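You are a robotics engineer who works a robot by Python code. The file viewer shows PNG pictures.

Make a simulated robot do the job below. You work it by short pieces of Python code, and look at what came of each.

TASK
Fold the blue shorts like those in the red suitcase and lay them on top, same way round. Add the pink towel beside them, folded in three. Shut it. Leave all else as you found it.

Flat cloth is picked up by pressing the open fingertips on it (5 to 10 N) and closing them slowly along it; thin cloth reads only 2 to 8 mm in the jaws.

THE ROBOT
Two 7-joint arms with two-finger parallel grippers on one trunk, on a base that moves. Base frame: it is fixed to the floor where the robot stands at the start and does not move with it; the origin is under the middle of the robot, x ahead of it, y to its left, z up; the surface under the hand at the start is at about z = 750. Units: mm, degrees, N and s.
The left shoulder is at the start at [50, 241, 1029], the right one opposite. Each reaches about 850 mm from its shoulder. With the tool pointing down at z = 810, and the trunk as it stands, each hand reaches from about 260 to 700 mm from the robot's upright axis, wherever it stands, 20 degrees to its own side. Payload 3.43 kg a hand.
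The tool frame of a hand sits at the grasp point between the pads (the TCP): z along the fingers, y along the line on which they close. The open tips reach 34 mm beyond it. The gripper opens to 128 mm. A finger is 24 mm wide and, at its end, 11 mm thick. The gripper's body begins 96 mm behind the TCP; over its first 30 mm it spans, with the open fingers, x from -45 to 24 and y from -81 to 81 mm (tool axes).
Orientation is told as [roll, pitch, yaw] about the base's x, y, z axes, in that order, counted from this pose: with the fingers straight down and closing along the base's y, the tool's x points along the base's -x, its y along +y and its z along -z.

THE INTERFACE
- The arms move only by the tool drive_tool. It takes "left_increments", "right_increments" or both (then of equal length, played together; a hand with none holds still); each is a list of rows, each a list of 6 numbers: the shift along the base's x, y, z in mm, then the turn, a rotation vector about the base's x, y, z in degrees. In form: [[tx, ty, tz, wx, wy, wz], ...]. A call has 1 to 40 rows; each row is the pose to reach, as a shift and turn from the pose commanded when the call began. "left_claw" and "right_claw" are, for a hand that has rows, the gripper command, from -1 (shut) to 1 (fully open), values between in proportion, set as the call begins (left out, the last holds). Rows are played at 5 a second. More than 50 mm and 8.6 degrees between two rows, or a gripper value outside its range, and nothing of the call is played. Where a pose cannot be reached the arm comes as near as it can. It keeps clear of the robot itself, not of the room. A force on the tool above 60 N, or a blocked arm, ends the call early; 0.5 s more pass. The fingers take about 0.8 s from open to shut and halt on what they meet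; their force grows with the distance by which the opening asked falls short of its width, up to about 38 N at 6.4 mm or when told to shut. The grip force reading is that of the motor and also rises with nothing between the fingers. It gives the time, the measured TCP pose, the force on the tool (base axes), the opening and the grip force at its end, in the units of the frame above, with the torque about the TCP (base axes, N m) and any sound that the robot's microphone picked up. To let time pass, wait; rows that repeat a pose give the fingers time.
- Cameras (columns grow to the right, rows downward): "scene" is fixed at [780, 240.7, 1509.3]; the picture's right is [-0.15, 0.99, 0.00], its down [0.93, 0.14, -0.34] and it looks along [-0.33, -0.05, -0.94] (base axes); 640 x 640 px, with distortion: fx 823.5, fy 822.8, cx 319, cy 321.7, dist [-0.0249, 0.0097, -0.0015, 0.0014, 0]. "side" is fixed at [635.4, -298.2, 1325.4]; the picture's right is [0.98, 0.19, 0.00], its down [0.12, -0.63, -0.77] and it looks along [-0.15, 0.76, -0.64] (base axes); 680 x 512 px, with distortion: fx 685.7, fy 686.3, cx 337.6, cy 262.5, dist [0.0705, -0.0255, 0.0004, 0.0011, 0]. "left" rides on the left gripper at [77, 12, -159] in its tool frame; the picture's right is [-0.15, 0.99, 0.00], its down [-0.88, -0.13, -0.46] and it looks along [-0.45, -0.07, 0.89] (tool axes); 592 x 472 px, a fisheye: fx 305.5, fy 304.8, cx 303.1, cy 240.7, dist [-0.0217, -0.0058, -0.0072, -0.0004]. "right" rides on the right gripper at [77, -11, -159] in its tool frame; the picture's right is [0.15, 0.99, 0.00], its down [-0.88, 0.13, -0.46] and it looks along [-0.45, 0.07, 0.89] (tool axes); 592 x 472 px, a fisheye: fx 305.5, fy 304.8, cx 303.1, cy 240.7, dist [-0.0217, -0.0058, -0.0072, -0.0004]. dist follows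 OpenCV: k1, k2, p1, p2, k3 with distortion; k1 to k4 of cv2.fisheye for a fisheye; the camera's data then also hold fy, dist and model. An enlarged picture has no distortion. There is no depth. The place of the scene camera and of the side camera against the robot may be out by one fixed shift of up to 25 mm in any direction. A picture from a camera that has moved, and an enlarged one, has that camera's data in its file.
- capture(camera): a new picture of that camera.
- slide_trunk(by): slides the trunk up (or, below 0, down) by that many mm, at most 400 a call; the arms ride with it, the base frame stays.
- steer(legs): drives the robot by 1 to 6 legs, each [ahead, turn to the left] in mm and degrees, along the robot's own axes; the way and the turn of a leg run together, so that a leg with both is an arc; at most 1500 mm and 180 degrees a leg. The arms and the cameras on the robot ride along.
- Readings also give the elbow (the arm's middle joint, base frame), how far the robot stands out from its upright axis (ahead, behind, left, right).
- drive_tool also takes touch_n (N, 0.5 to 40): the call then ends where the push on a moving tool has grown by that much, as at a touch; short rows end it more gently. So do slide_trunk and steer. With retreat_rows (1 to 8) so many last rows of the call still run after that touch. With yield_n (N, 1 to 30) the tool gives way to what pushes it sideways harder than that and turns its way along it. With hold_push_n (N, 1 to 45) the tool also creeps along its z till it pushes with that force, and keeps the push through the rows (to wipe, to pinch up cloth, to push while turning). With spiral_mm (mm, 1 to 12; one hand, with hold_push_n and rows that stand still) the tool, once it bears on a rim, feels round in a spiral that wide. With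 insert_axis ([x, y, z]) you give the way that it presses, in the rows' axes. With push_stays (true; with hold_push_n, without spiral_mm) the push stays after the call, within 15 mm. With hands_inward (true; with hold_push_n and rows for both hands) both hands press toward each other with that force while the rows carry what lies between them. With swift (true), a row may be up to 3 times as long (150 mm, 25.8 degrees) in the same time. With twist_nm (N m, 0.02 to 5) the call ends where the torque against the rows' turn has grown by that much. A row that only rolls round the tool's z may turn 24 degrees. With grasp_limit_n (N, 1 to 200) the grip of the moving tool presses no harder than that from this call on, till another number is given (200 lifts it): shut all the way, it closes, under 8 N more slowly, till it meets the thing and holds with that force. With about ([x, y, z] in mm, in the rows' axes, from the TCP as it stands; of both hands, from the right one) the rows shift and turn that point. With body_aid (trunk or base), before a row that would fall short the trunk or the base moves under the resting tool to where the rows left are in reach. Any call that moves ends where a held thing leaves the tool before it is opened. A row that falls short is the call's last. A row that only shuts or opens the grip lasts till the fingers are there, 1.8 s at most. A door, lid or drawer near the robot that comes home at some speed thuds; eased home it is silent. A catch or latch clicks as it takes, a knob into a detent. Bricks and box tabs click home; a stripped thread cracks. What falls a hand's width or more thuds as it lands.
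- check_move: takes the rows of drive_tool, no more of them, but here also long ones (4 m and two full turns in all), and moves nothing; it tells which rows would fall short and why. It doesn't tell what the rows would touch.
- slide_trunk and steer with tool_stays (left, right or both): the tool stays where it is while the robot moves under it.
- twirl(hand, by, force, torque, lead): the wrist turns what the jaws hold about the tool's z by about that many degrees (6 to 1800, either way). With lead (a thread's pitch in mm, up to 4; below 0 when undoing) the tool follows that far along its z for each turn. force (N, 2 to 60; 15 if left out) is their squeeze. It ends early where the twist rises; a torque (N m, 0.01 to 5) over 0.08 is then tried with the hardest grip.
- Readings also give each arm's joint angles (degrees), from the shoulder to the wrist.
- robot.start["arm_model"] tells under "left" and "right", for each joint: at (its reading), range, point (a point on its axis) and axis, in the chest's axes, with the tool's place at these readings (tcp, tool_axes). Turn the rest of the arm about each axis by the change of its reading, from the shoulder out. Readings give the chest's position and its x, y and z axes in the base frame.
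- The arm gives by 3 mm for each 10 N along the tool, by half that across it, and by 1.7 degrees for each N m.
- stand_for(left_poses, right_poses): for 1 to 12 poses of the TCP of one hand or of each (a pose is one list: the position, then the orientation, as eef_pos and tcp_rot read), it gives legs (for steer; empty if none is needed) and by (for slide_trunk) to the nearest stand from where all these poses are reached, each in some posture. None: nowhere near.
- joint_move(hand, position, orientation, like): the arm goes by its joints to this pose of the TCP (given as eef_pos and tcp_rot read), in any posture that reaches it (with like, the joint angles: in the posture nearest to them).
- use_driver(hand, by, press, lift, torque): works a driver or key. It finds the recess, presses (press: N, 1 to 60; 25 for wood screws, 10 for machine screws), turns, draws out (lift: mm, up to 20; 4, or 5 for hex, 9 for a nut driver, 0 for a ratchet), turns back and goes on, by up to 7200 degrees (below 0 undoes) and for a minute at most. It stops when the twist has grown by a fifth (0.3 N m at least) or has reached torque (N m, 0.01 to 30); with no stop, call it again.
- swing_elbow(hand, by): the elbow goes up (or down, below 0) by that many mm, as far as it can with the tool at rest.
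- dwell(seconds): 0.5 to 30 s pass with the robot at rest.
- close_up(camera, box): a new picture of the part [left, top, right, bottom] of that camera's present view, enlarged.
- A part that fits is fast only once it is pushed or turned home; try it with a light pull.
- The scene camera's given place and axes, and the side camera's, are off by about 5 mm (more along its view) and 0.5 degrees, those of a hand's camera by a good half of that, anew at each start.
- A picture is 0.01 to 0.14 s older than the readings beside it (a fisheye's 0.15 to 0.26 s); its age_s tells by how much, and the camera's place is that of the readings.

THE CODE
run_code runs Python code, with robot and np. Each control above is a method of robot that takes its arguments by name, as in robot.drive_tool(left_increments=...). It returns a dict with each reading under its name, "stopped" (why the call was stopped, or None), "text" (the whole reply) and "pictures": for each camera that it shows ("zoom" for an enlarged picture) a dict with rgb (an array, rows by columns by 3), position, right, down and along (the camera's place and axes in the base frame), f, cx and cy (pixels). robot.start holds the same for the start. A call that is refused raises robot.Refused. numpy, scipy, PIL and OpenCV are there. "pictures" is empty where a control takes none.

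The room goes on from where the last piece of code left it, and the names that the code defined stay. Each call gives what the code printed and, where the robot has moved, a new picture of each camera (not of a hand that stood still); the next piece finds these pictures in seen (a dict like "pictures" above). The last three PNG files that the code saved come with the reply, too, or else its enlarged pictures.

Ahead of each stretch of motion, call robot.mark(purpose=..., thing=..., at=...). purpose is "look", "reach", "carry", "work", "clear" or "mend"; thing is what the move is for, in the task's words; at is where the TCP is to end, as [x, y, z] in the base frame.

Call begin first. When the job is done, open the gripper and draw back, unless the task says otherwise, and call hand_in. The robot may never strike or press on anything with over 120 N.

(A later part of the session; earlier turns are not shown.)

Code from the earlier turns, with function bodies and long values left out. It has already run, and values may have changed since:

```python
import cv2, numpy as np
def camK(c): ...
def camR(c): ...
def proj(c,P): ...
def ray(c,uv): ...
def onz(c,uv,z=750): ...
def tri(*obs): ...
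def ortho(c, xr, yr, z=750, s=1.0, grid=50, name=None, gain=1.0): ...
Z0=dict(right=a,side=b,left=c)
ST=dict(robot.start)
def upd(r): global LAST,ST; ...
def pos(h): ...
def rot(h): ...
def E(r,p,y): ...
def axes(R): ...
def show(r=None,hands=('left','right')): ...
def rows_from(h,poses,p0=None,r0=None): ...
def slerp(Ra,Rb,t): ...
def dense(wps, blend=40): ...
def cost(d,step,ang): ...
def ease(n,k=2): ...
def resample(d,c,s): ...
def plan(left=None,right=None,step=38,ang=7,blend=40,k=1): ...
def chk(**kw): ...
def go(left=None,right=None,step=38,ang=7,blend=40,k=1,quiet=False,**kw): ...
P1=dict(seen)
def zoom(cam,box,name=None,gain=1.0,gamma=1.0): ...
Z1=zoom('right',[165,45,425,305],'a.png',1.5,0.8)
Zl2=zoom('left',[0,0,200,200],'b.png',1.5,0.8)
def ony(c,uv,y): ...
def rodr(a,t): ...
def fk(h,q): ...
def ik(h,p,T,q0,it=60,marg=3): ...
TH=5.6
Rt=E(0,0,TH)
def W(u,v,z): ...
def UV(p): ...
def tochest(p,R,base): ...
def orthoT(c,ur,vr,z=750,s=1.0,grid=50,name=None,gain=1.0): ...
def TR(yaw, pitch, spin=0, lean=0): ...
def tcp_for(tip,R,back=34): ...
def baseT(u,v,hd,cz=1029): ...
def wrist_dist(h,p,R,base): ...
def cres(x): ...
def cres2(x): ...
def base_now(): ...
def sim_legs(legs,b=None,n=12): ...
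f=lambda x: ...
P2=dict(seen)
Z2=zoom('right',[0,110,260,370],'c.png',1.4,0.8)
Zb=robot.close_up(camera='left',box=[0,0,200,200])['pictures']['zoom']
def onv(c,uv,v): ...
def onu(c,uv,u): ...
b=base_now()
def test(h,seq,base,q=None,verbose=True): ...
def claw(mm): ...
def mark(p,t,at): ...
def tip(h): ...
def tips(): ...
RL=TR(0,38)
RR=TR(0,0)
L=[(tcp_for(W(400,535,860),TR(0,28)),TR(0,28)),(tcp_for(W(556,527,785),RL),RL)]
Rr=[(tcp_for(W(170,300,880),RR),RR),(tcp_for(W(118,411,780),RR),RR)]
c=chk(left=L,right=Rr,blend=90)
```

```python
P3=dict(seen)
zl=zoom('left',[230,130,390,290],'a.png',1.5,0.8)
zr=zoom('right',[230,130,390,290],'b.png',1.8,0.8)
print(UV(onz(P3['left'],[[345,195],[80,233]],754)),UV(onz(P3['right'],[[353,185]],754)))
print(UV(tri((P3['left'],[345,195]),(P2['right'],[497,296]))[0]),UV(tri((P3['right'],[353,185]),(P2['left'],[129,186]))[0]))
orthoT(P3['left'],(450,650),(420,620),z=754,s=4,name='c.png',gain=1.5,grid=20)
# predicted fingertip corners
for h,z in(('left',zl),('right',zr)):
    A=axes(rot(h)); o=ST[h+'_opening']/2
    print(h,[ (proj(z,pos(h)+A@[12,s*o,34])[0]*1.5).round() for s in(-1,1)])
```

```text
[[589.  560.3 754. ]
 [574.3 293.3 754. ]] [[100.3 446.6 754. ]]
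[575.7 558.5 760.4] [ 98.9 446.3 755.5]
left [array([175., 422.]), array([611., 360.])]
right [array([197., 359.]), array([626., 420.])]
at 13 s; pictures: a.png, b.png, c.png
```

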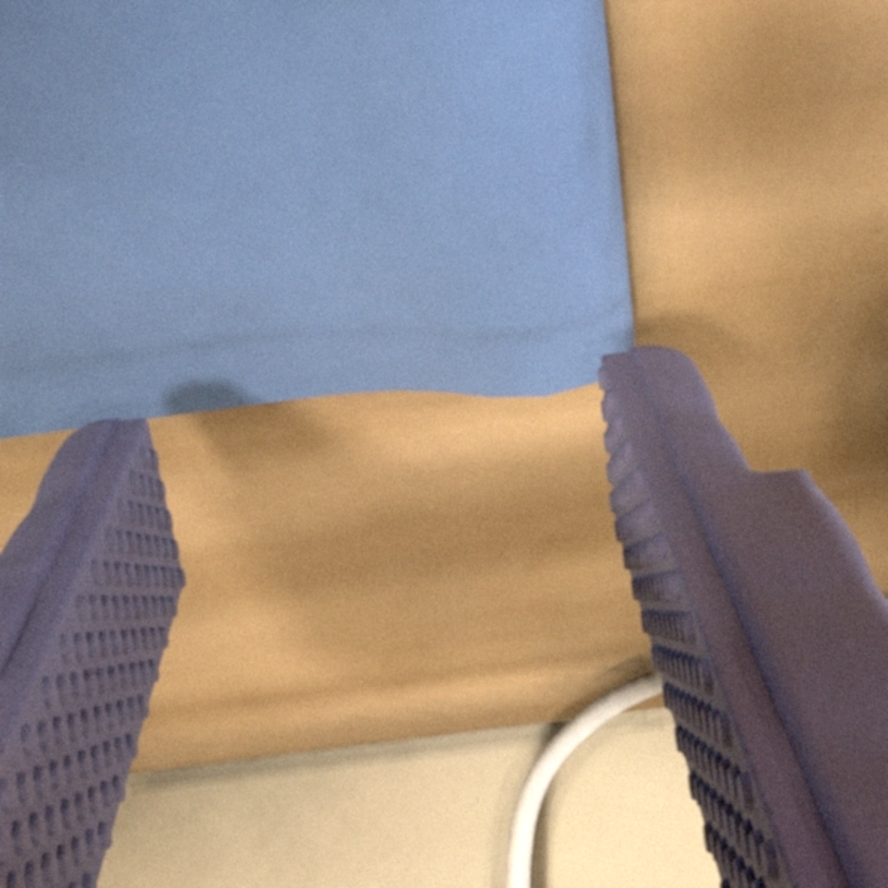

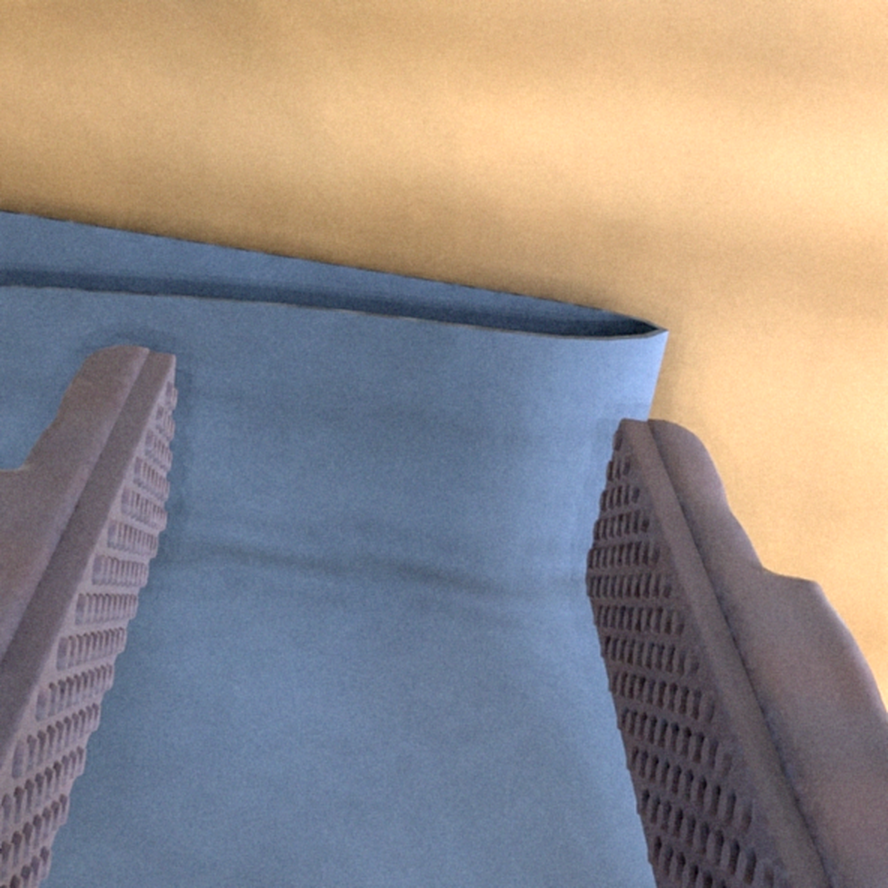

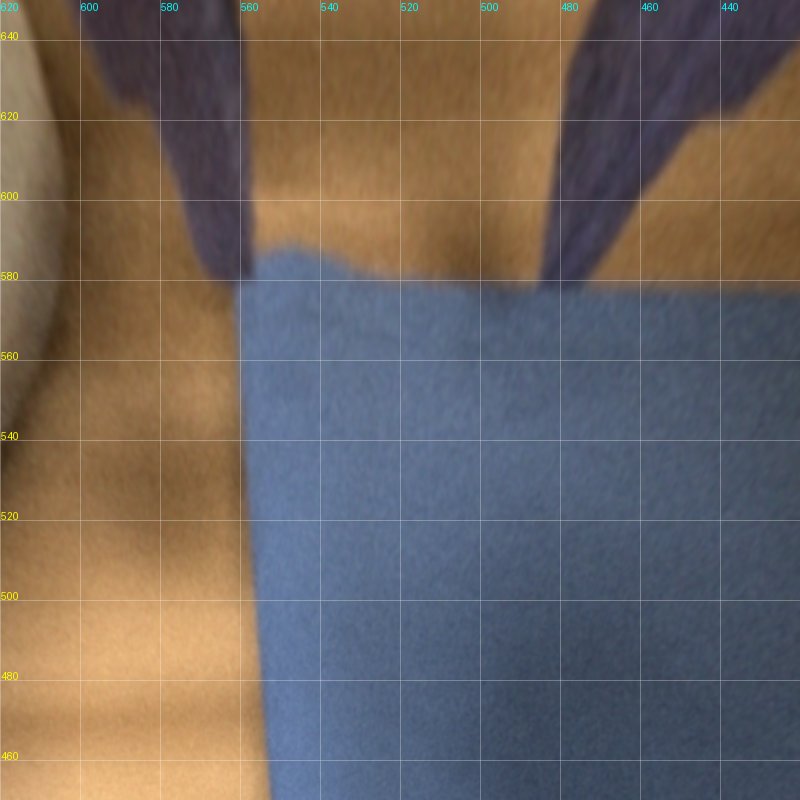

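```python
L=[(tcp_for(W(565,526,755.5),RL),RL)]; Rr=[(tcp_for(W(118,412,748),RR),RR)]
mark('reach','left hem and waist corners of the blue shorts',L[-1][0])
r=go(left=L,right=Rr,step=5,touch_n=6); tips(); print(r['text'][:200])
```

```text
t 15.3 stopped: stopped in row 8 (right hand): the force on the tool changed by as much as was asked; the commanded pose now lies on the row's line, as far along as the tool got
left p [871.4, 576.2, 787.3] r [0.0, -38.0, 5.9] F [0.4, -1.0, 3.0] open 56.5 g 0.5 elb [428.0, 589.0, 961.0]
right p [459.8, 421.2, 787.9] r [0.1, 0.2, 5.3] F [0.2, -0.9, 3.6] open 55.7 g 0.1 elb [506.0, 125.0, 1049.0]
left tipUV [564.2 525.8 760.5]
right tipUV [118.4 411.7 753.9]
time_s: 15.3
left_eef_pos: [871.4, 576.2, 787.3]
left_tcp_rot: [0.0, -38.0, 5.9]
left_ft_force: [0.4, -1.0, 3.0]
left_torque: [0.1, 0.37, 0.19]
left_opening: 56.5
left_finger_force: 0.5
left_joint ang
at 15 s; pictures: scene, right, left, side
```

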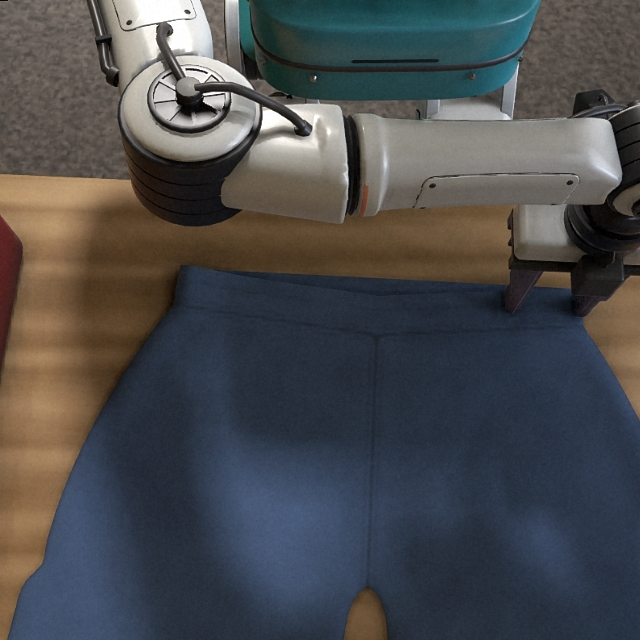

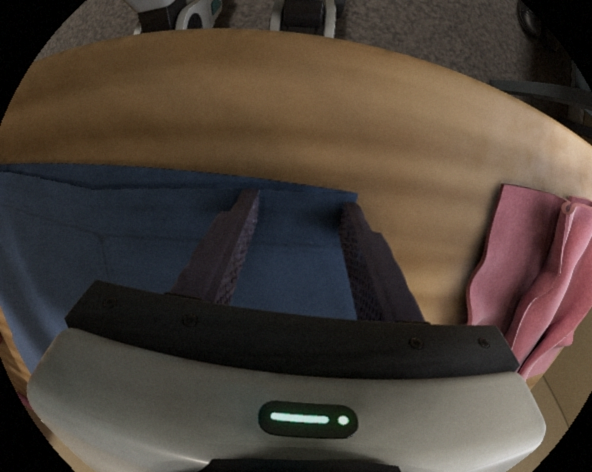

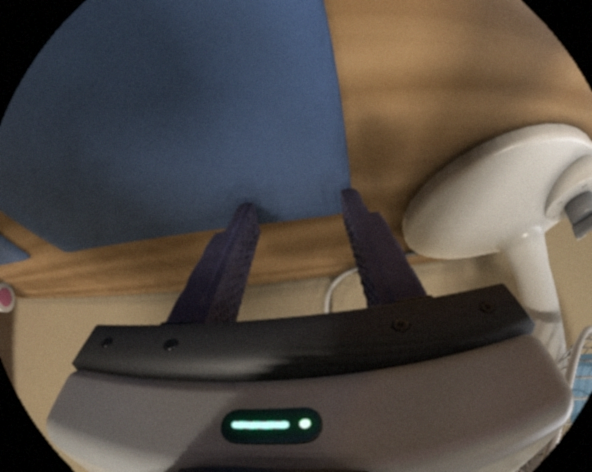

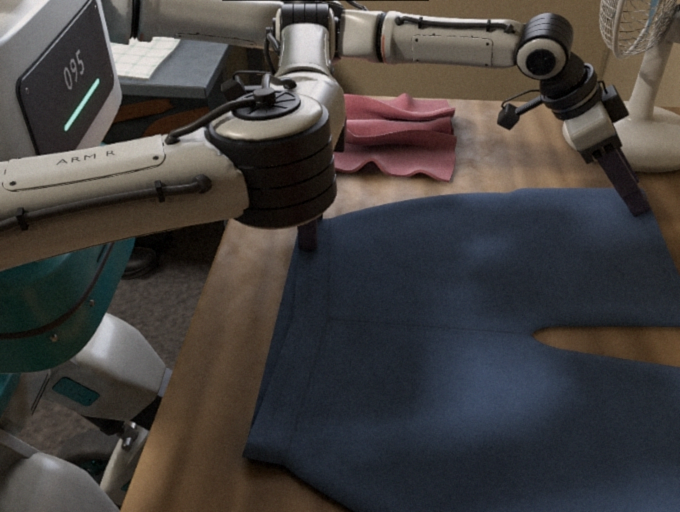

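```python
rows=[[0,0,-0.7,0,0,0]]*8
r=upd(robot.drive_tool(left_increments=rows,right_increments=rows,left_claw=-1,right_claw=-1,hold_push_n=7,grasp_limit_n=35)); show(); tips()
zl=zoom('left',[230,130,390,290],'a.png',1.5,0.8)
zr=zoom('right',[230,130,390,290],'b.png',1.8,0.8)
zs=zoom('side',[580,150,680,250],'c.png',1.8,0.8)
```

```text
t 18.5 stopped: None
left p [874.0, 577.3, 786.8] r [-0.4, -38.3, 6.0] F [-2.0, -0.3, 6.1] open 7.5 g 22.8 elb [430.0, 585.0, 961.0]
right p [459.5, 421.8, 787.2] r [0.0, -0.2, 5.3] F [2.8, -0.2, 8.7] open 7.2 g 34.3 elb [505.0, 126.0, 1049.0]
left tipUV [567.1 526.4 760.1]
right tipUV [118.4 412.2 753.2]
at 19 s; pictures: scene, right, left, side, a.png, b.png, c.png
```

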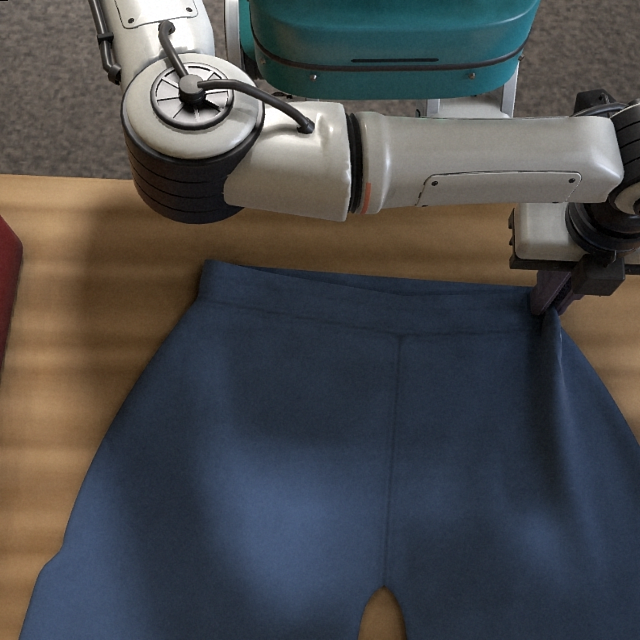

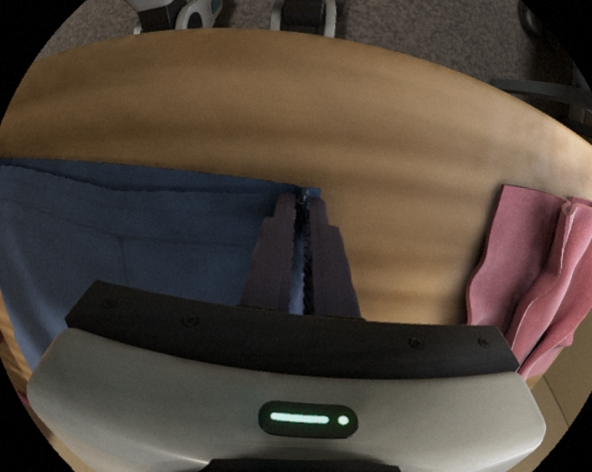

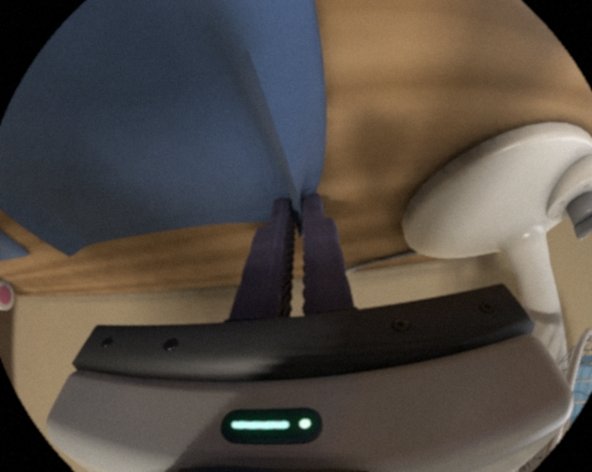

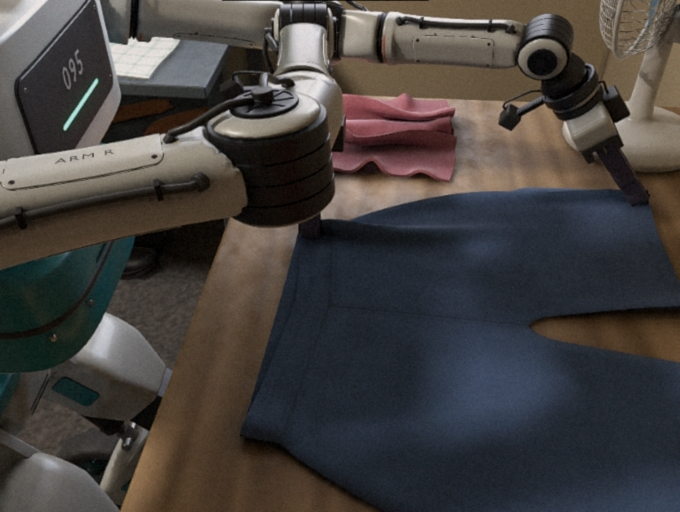

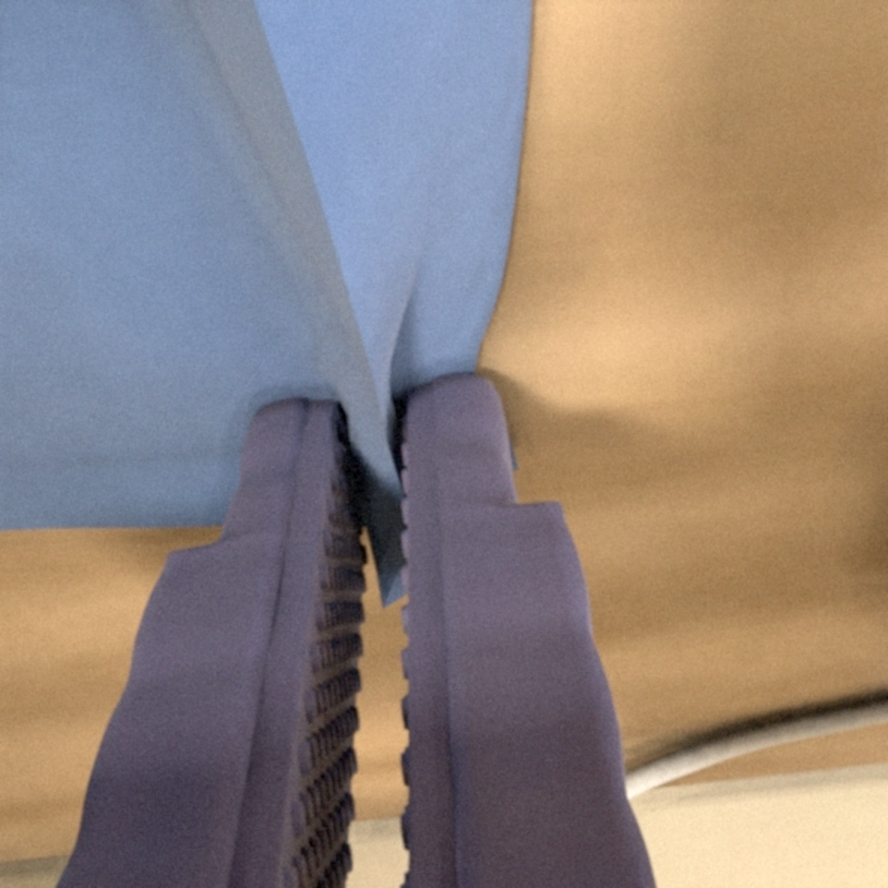

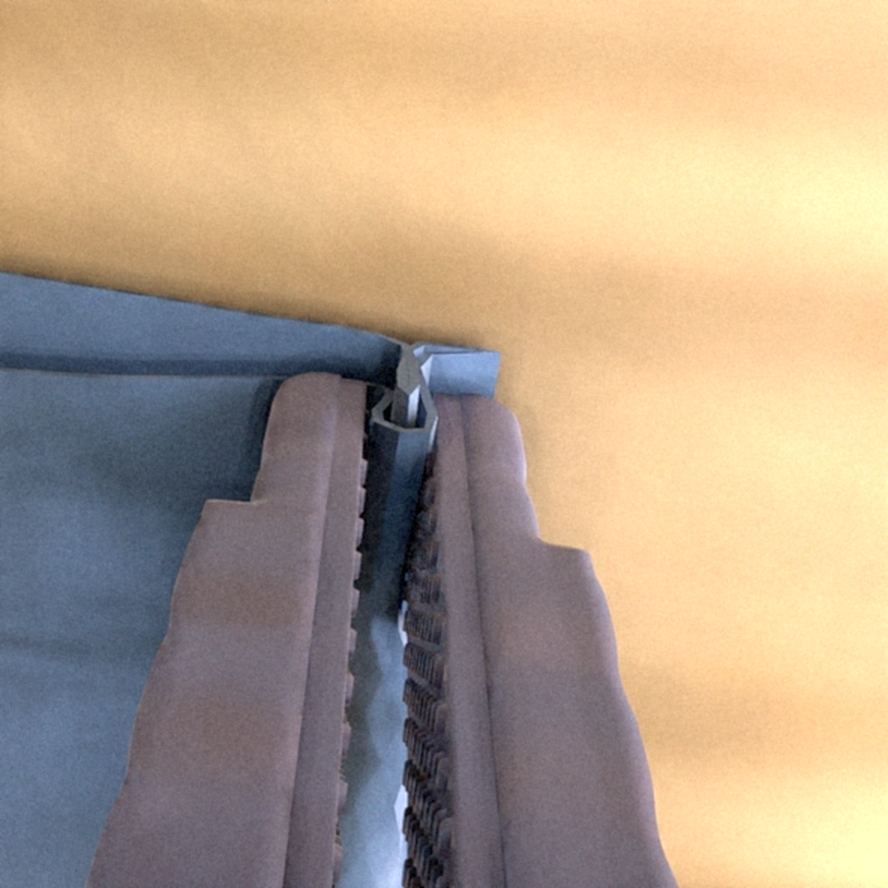

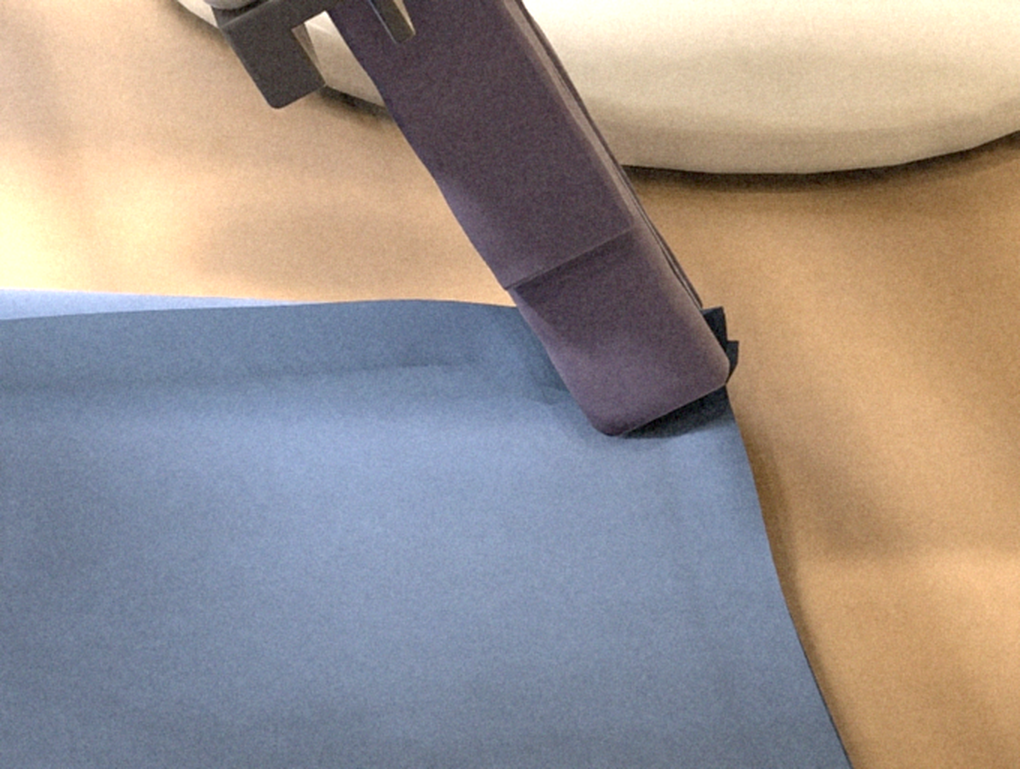

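```python
P4=dict(seen)
SO=np.array([-2,5.,0])  # scene camera offset against the hand cameras
def sc(c,uv,z=754): return UV(onz(c,uv,z))+SO
print('before',sc(P3['scene'],[[181,266],[377,336],[367,587],[45,561]]))
print('now',sc(P4['scene'],[[204,262],[401,337],[385,586],[63,548]]))
print('leg inner',UV(onz(P4['left'],[[72,254],[28,256]],754)))
b=base_now(); leg=[[40,-22]]
tr=sim_legs(leg); b2=(*tr[-1],b[3])
def ride(p,ba,bb):
    q=E(0,0,ba[2]).inv().apply(np.asarray(p)-[ba[0],ba[1],0]); return E(0,0,bb[2]).apply(q)+[bb[0],bb[1],0]
for p in (W(545,420,935),W(95,335,855)):
    print([UV(ride(p,b,(*t,0))).round().tolist() for t in tr[[0,3,5,8,11]]])
RL1=TR(0,45); RR1=TR(10,0,0,12)
L1=[(tcp_for(W(562,490,825),RL),RL),(tcp_for(W(540,420,935),RL1),RL1)]
R1=[(tcp_for(W(114,392,795),RR),RR),(tcp_for(W(98,338,853),RR1),RR1)]
ql=test('left',L1,b)[-1][0]; qr=test('right',R1,b)[-1][0]
RL2=TR(-25,47); RR2=TR(0,0,0,40)
test('left',[(tcp_for(W(567,19,775),RL2),RL2)],b2,ql); test('right',[(tcp_for(W(118,133,770),RR2),RR2)],b2,qr);
```

```text
before [[ 96.8  49.4 754. ]
 [159.6 247.4 754. ]
 [392.4 246.3 754. ]
 [387.3 -39.7 754. ]]
now [[ 91.1  72.  754. ]
 [159.3 270.6 754. ]
 [390.7 262.  754. ]
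 [375.2 -25.4 754. ]]
leg inner [[586.3 287.5 754. ]
 [572.2 210.4 754. ]]
[[554.0, 396.0, 935.0], [574.0, 321.0, 935.0], [584.0, 270.0, 935.0], [593.0, 193.0, 935.0], [594.0, 115.0, 935.0]]
[[101.0, 325.0, 855.0], [117.0, 294.0, 855.0], [126.0, 272.0, 855.0], [138.0, 239.0, 855.0], [145.0, 205.0, 855.0]]
left [541. 490. 852.] err 0.1 [ 81.  15. -61.  43.  51. -65.  21.] elbow [110. 571. 989.] wristC [631. 207.   9.]
left [516. 420. 959.] err 0.1 [ 86.  15. -61.  60.  46. -75.  35.] elbow [ 112.  572. 1019.] wristC [580. 140.  97.]
right [114. 392. 829.] err 0.0 [ 98.  -9. -91.  86. -82.  88. -82.] elbow [ 138.   92. 1072.] wristC [344. 127.  36.]
right [ 98. 331. 886.] err 0.1 [100.  11. -82. 109. -80.  84. -87.] elbow [ 148.  -13. 1084.] wristC [321.  18.  88.]
left [544.  30. 798.] err 0.0 [ 74.   3. -69.  49.  34. -57.  44.] elbow [226. 355. 948.] wristC [584.  51. -69.]
right [118. 111. 796.] err 0.0 [  72.   46.  -80.  121.  -77.   61. -131.] elbow [ -70. -274.  963.] wristC [ 373. -170.  -52.]
at 19 s; pictures: none, as the robot has not moved
```

```python
L1=[(tcp_for(W(560,492,820),RL),RL),(tcp_for(W(536,418,935),RL1),RL1)]
R1=[(tcp_for(W(113,393,790),RR),RR),(tcp_for(W(95,338,853),RR1),RR1)]
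mark('work','fold the left half of the blue shorts over the right',W(545,10,800))
go(left=L1,right=R1,step=28,blend=50); tips()
```

```text
t 20.9 stopped: None
left p [851.4, 465.7, 953.4] r [0.5, -44.6, 5.3] F [0.3, -2.7, -2.7] open 4.1 g 9.3 elb [439.0, 581.0, 1015.0]
right p [444.7, 338.3, 882.3] r [11.7, -1.8, 15.7] F [2.0, 0.6, 0.7] open 6.1 g 30.2 elb [532.0, 3.0, 1081.0]
left tipUV [536.5 417.8 929.2]
right tipUV [ 95.2 337.5 849. ]
at 21 s; pictures: scene, right, left, side
```

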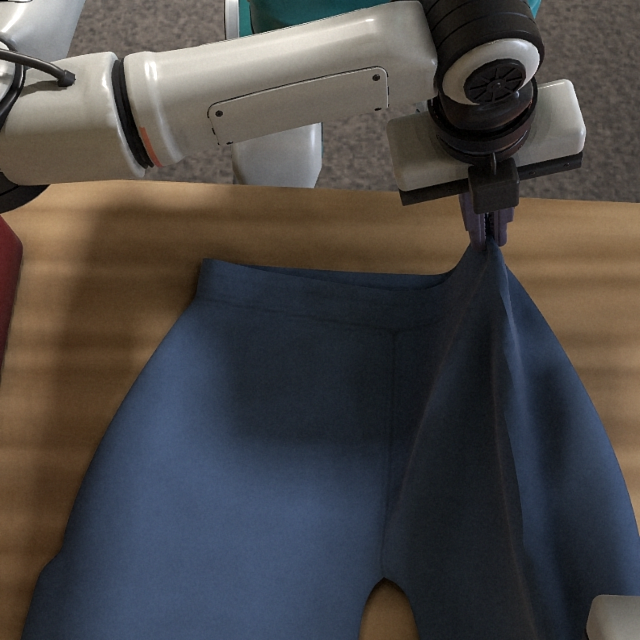

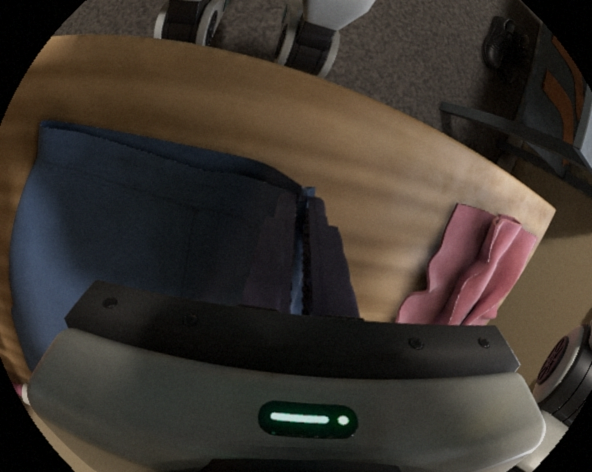

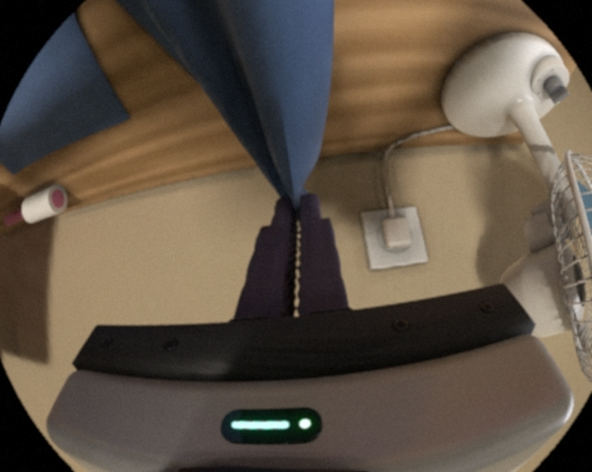

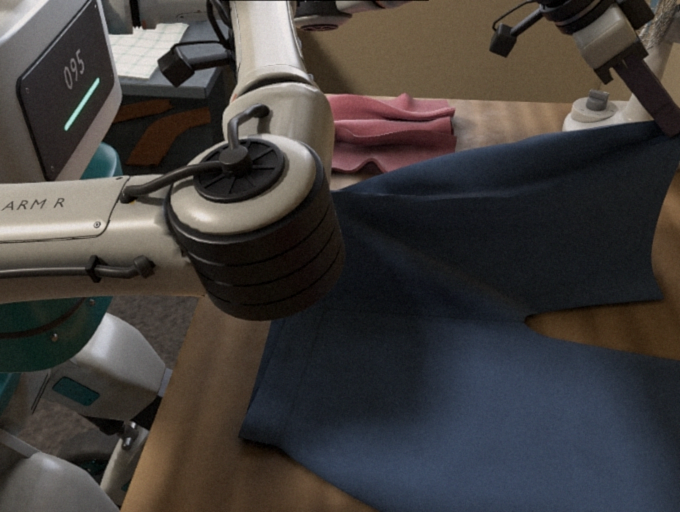

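```python
P5=dict(seen)
zl=zoom('left',[250,150,350,250],'a.png',1.7,0.8)
zr=zoom('right',[250,150,350,250],'b.png',2.2,0.7)
zs=zoom('side',[330,60,680,330],'c.png',2.2,0.8)
print(ST['chest position'],ST['trunk travel left (down, up)'])
```

```text
[138.7, 222.2, 1029.1] [-200.0, 201.0]
at 21 s; pictures: a.png, b.png, c.png
```

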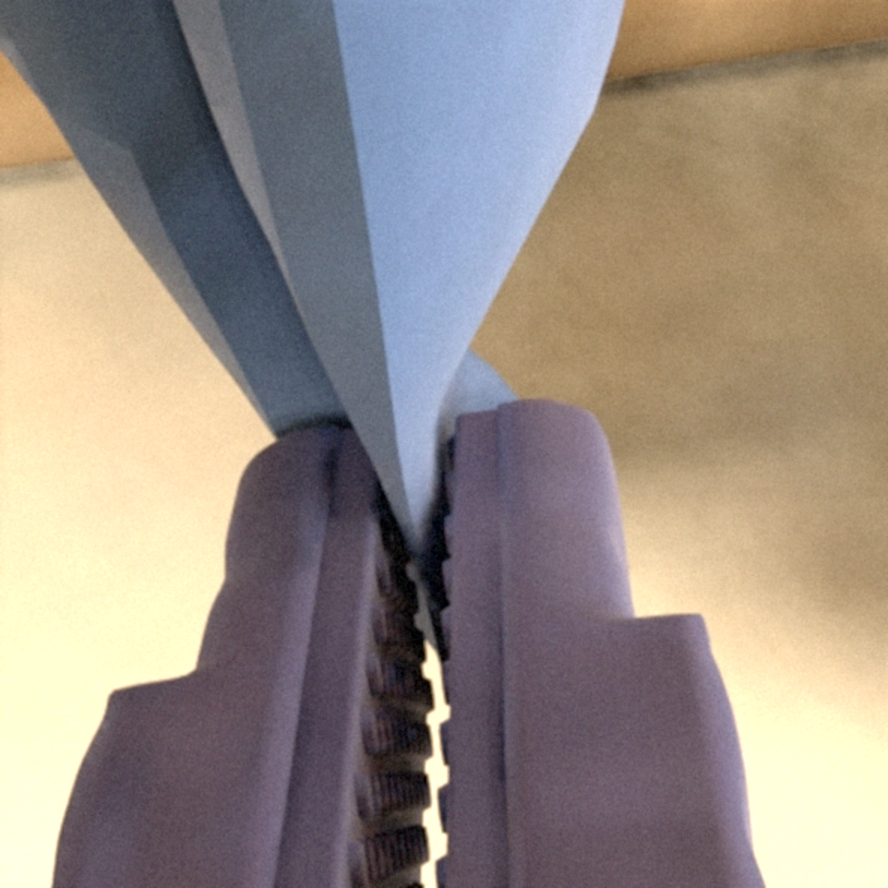

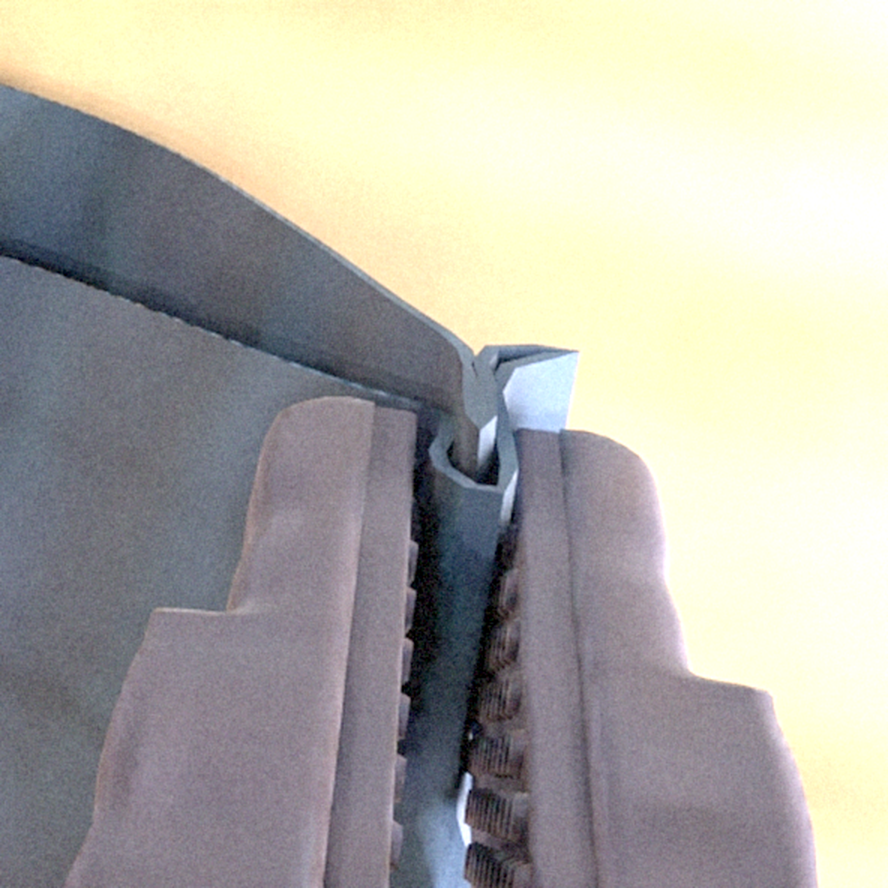

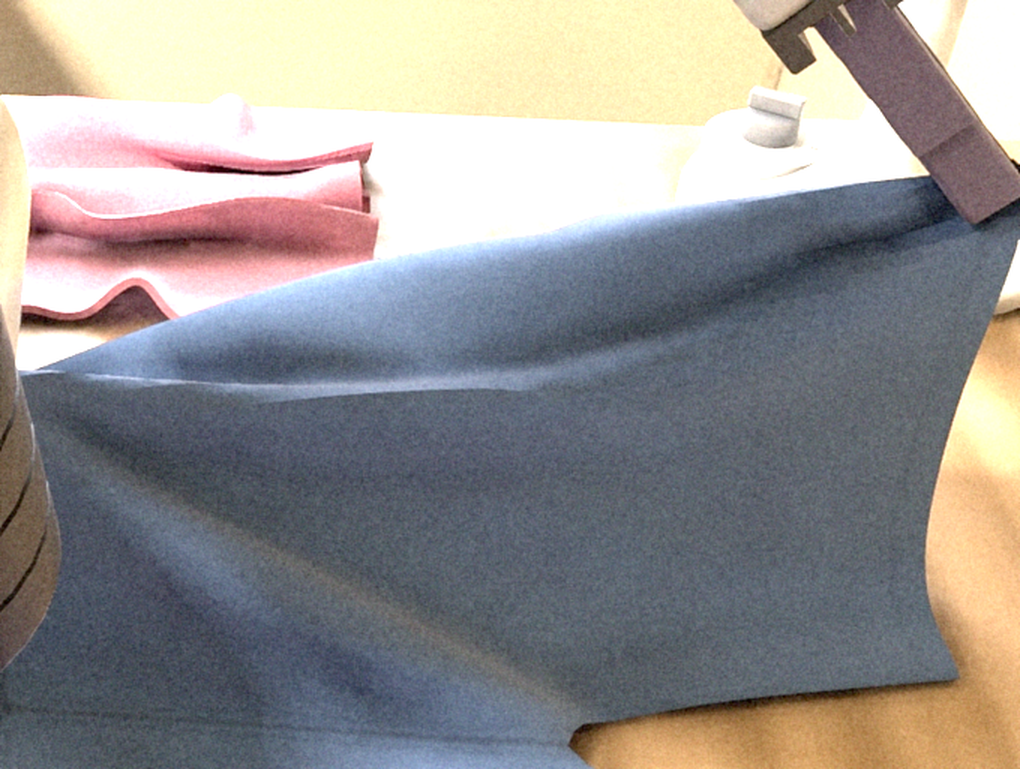

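```python
go(left=[(tcp_for(W(538,410,945),RL1),RL1)],right=[(tcp_for(W(96,333,860),RR1),RR1)],step=10,left_claw=-1,right_claw=-1,grasp_limit_n=200)
if ST['left_opening']>2 and ST['right_opening']>2:
    r=upd(robot.steer(legs=[[40,-22]])); show(); tips(); b=base_now(); print(UV([b[0],b[1],0]),b[2]-TH)
```

```text
t 22.1 stopped: None
left p [853.9, 458.7, 969.0] r [-0.2, -45.0, 5.8] F [-0.3, 0.3, -1.6] open 4.1 g 8.9 elb [442.0, 574.0, 1023.0]
right p [445.5, 334.1, 893.7] r [11.7, -1.7, 15.2] F [2.7, -0.5, -0.3] open 6.1 g 30.5 elb [531.0, -1.0, 1087.1]
t 24.0 stopped: None
left p [930.0, 167.9, 968.6] r [-0.2, -45.0, -16.6] F [-0.8, -2.0, -2.1] open 4.1 g 9.0 elb [593.0, 432.0, 1023.0]
right p [504.9, 207.2, 893.5] r [11.7, -1.7, -7.1] F [1.1, -2.0, 0.2] open 6.1 g 29.9 elb [457.0, -135.0, 1087.0]
left tipUV [584.  104.4 944.6]
right tipUV [145.  200.7 860.2]
[-180.6  239.3    0. ] -18.796886368073743
at 24 s; pictures: scene, right, left, side
```

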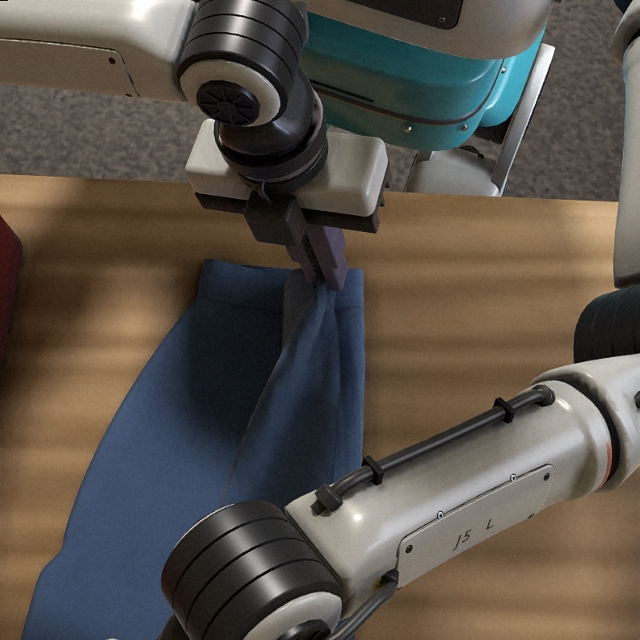

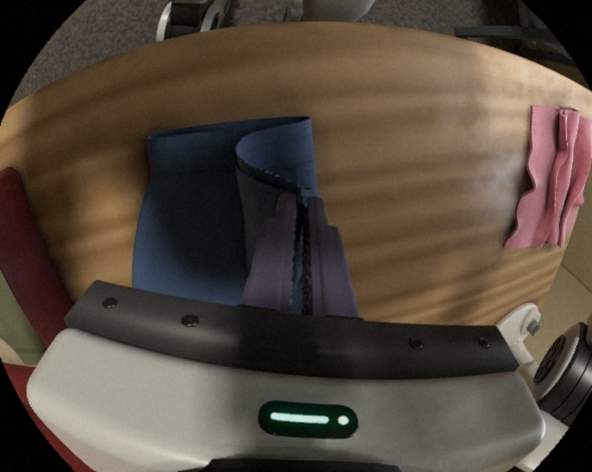

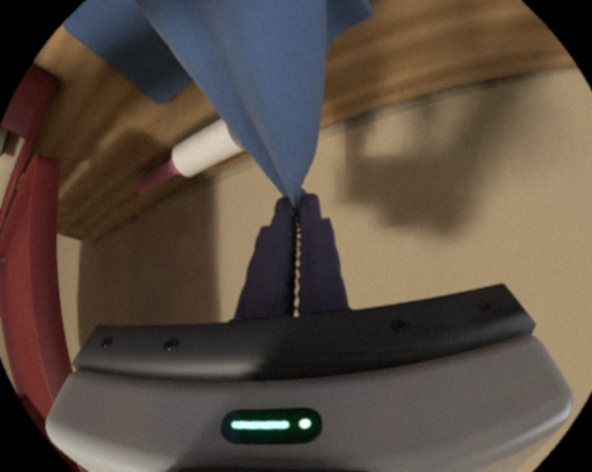

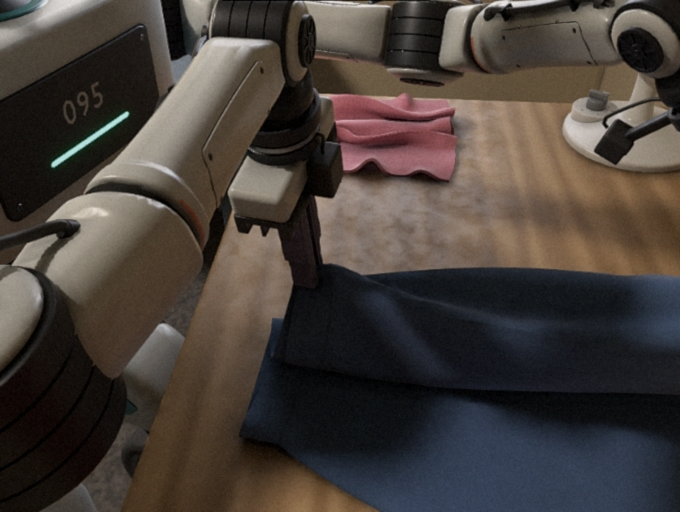

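```python
P6=dict(seen)
print('scene',sc(P6['scene'],[[204,261],[364,269],[363,440],[63,548]]))
print('right',UV(onz(P6['right'],[[148,137],[310,117]],754)))
print('left',UV(onz(P6['left'],[[162,103],[66,24],[371,14]],754)))
zr=zoom('right',[130,90,350,310],'a.png',2.2,0.7)
zl=zoom('left',[40,0,400,260],'b.png',1.6,0.8)
zs=zoom('side',[230,200,680,512],'c.png',2.2,0.7)
```

```text
scene [[ 90.   71.8 754. ]
 [ 89.8 232.1 754. ]
 [262.2 237.8 754. ]
 [375.2 -25.4 754. ]]
right [[ 89.7  74.9 754. ]
 [ 95.5 232.8 754. ]]
left [[559.8 -55.2 754. ]
 [388.6 -31.9 754. ]
 [587.  200.3 754. ]]
at 25 s; pictures: a.png, b.png, c.png
```

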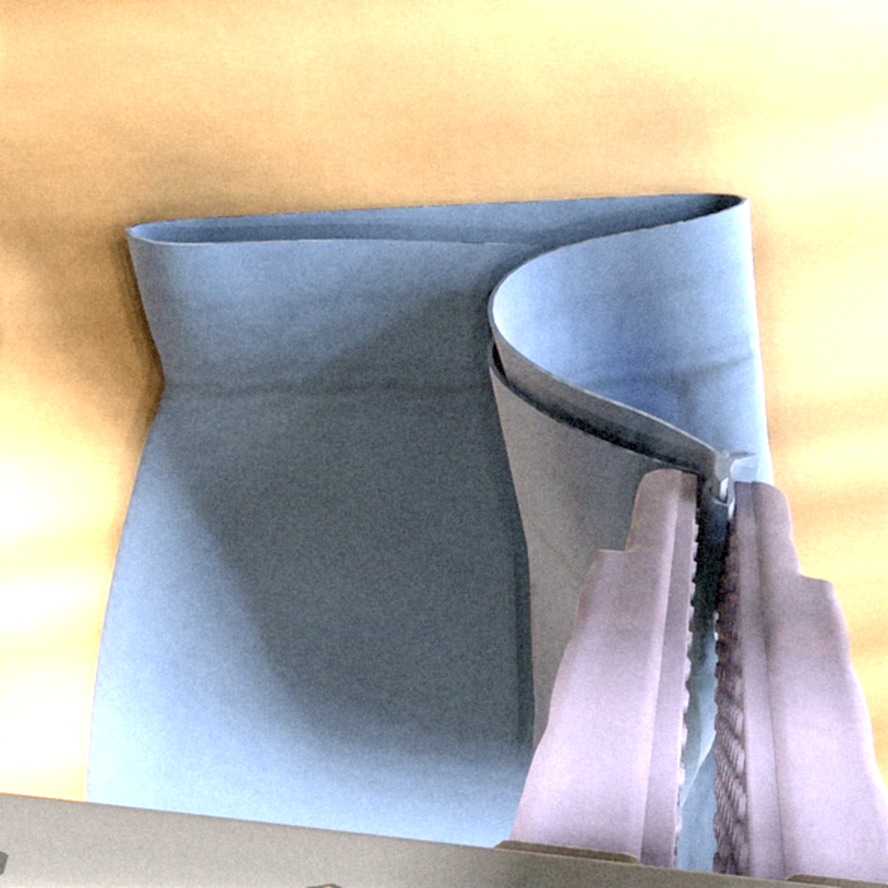

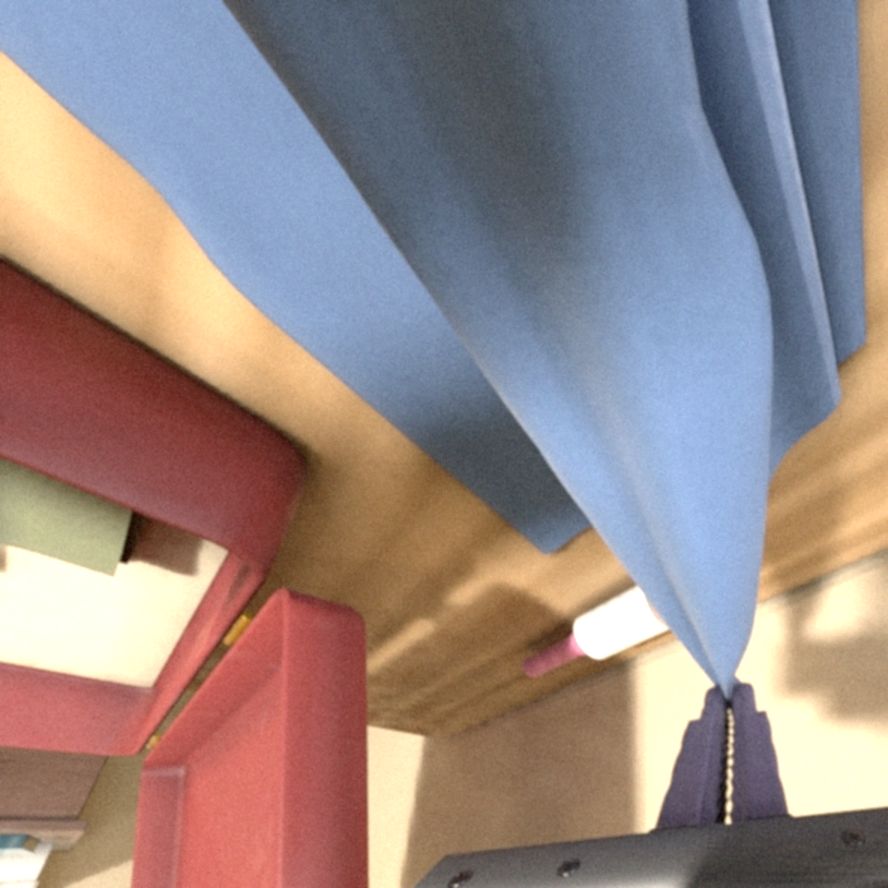

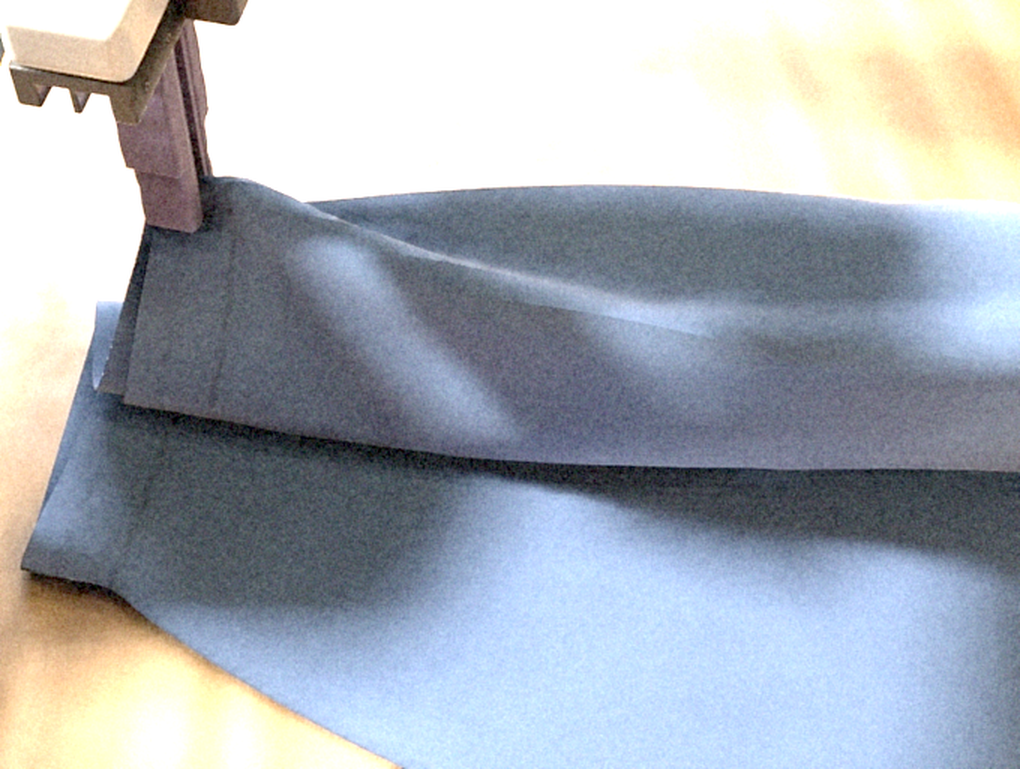

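```python
RL3=TR(-12,45); RR3=TR(0,0,0,8)
L=[(tcp_for(W(570,190,1005),RL3),RL3),(tcp_for(W(562,282,1003),RL3),RL3)]
Rr=[(tcp_for(W(128,236,897),RR3),RR3),(tcp_for(W(114,288,888),RR3),RR3)]
test('left',L,b); test('right',Rr,b)
c=chk(left=L,right=Rr)
if 'every row' in c['text']:
    mark('mend','bring the fold of the blue shorts back to the middle seam',L[-1][0])
    go(left=L,right=Rr,step=22,blend=50); tips()
```

```text
left [ 546.  195. 1029.] err 0.0 [ 91.  23. -58.  71.  45. -90.  43.] elbow [ 255.  456. 1046.] wristC [537. 173. 167.]
left [ 538.  287. 1027.] err 0.0 [ 87.  38. -54.  84.  50. -91.  40.] elbow [ 243.  536. 1029.] wristC [500. 257. 165.]
right [128. 231. 931.] err 0.1 [104.   2. -78. 101. -72.  91. -96.] elbow [  76.  -93. 1111.] wristC [305.  61. 135.]
right [114. 283. 922.] err 0.1 [105.  -7. -79.  98. -73.  89. -92.] elbow [  85.  -46. 1114.] wristC [275. 105. 126.]
every row is in reach
t 27.1 stopped: None
left p [889.7, 337.3, 1026.9] r [0.1, -45.0, -6.6] F [-0.6, -1.5, -0.8] open 4.1 g 9.1 elb [573.0, 556.0, 1028.0]
right p [468.3, 292.6, 921.7] r [8.0, -0.2, 5.4] F [3.3, -0.9, -0.1] open 6.1 g 30.3 elb [472.0, -37.0, 1112.0]
left tipUV [ 561.7  281.1 1002.9]
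right tipUV [114.6 287.5 888. ]
at 27 s; pictures: scene, right, left, side
```

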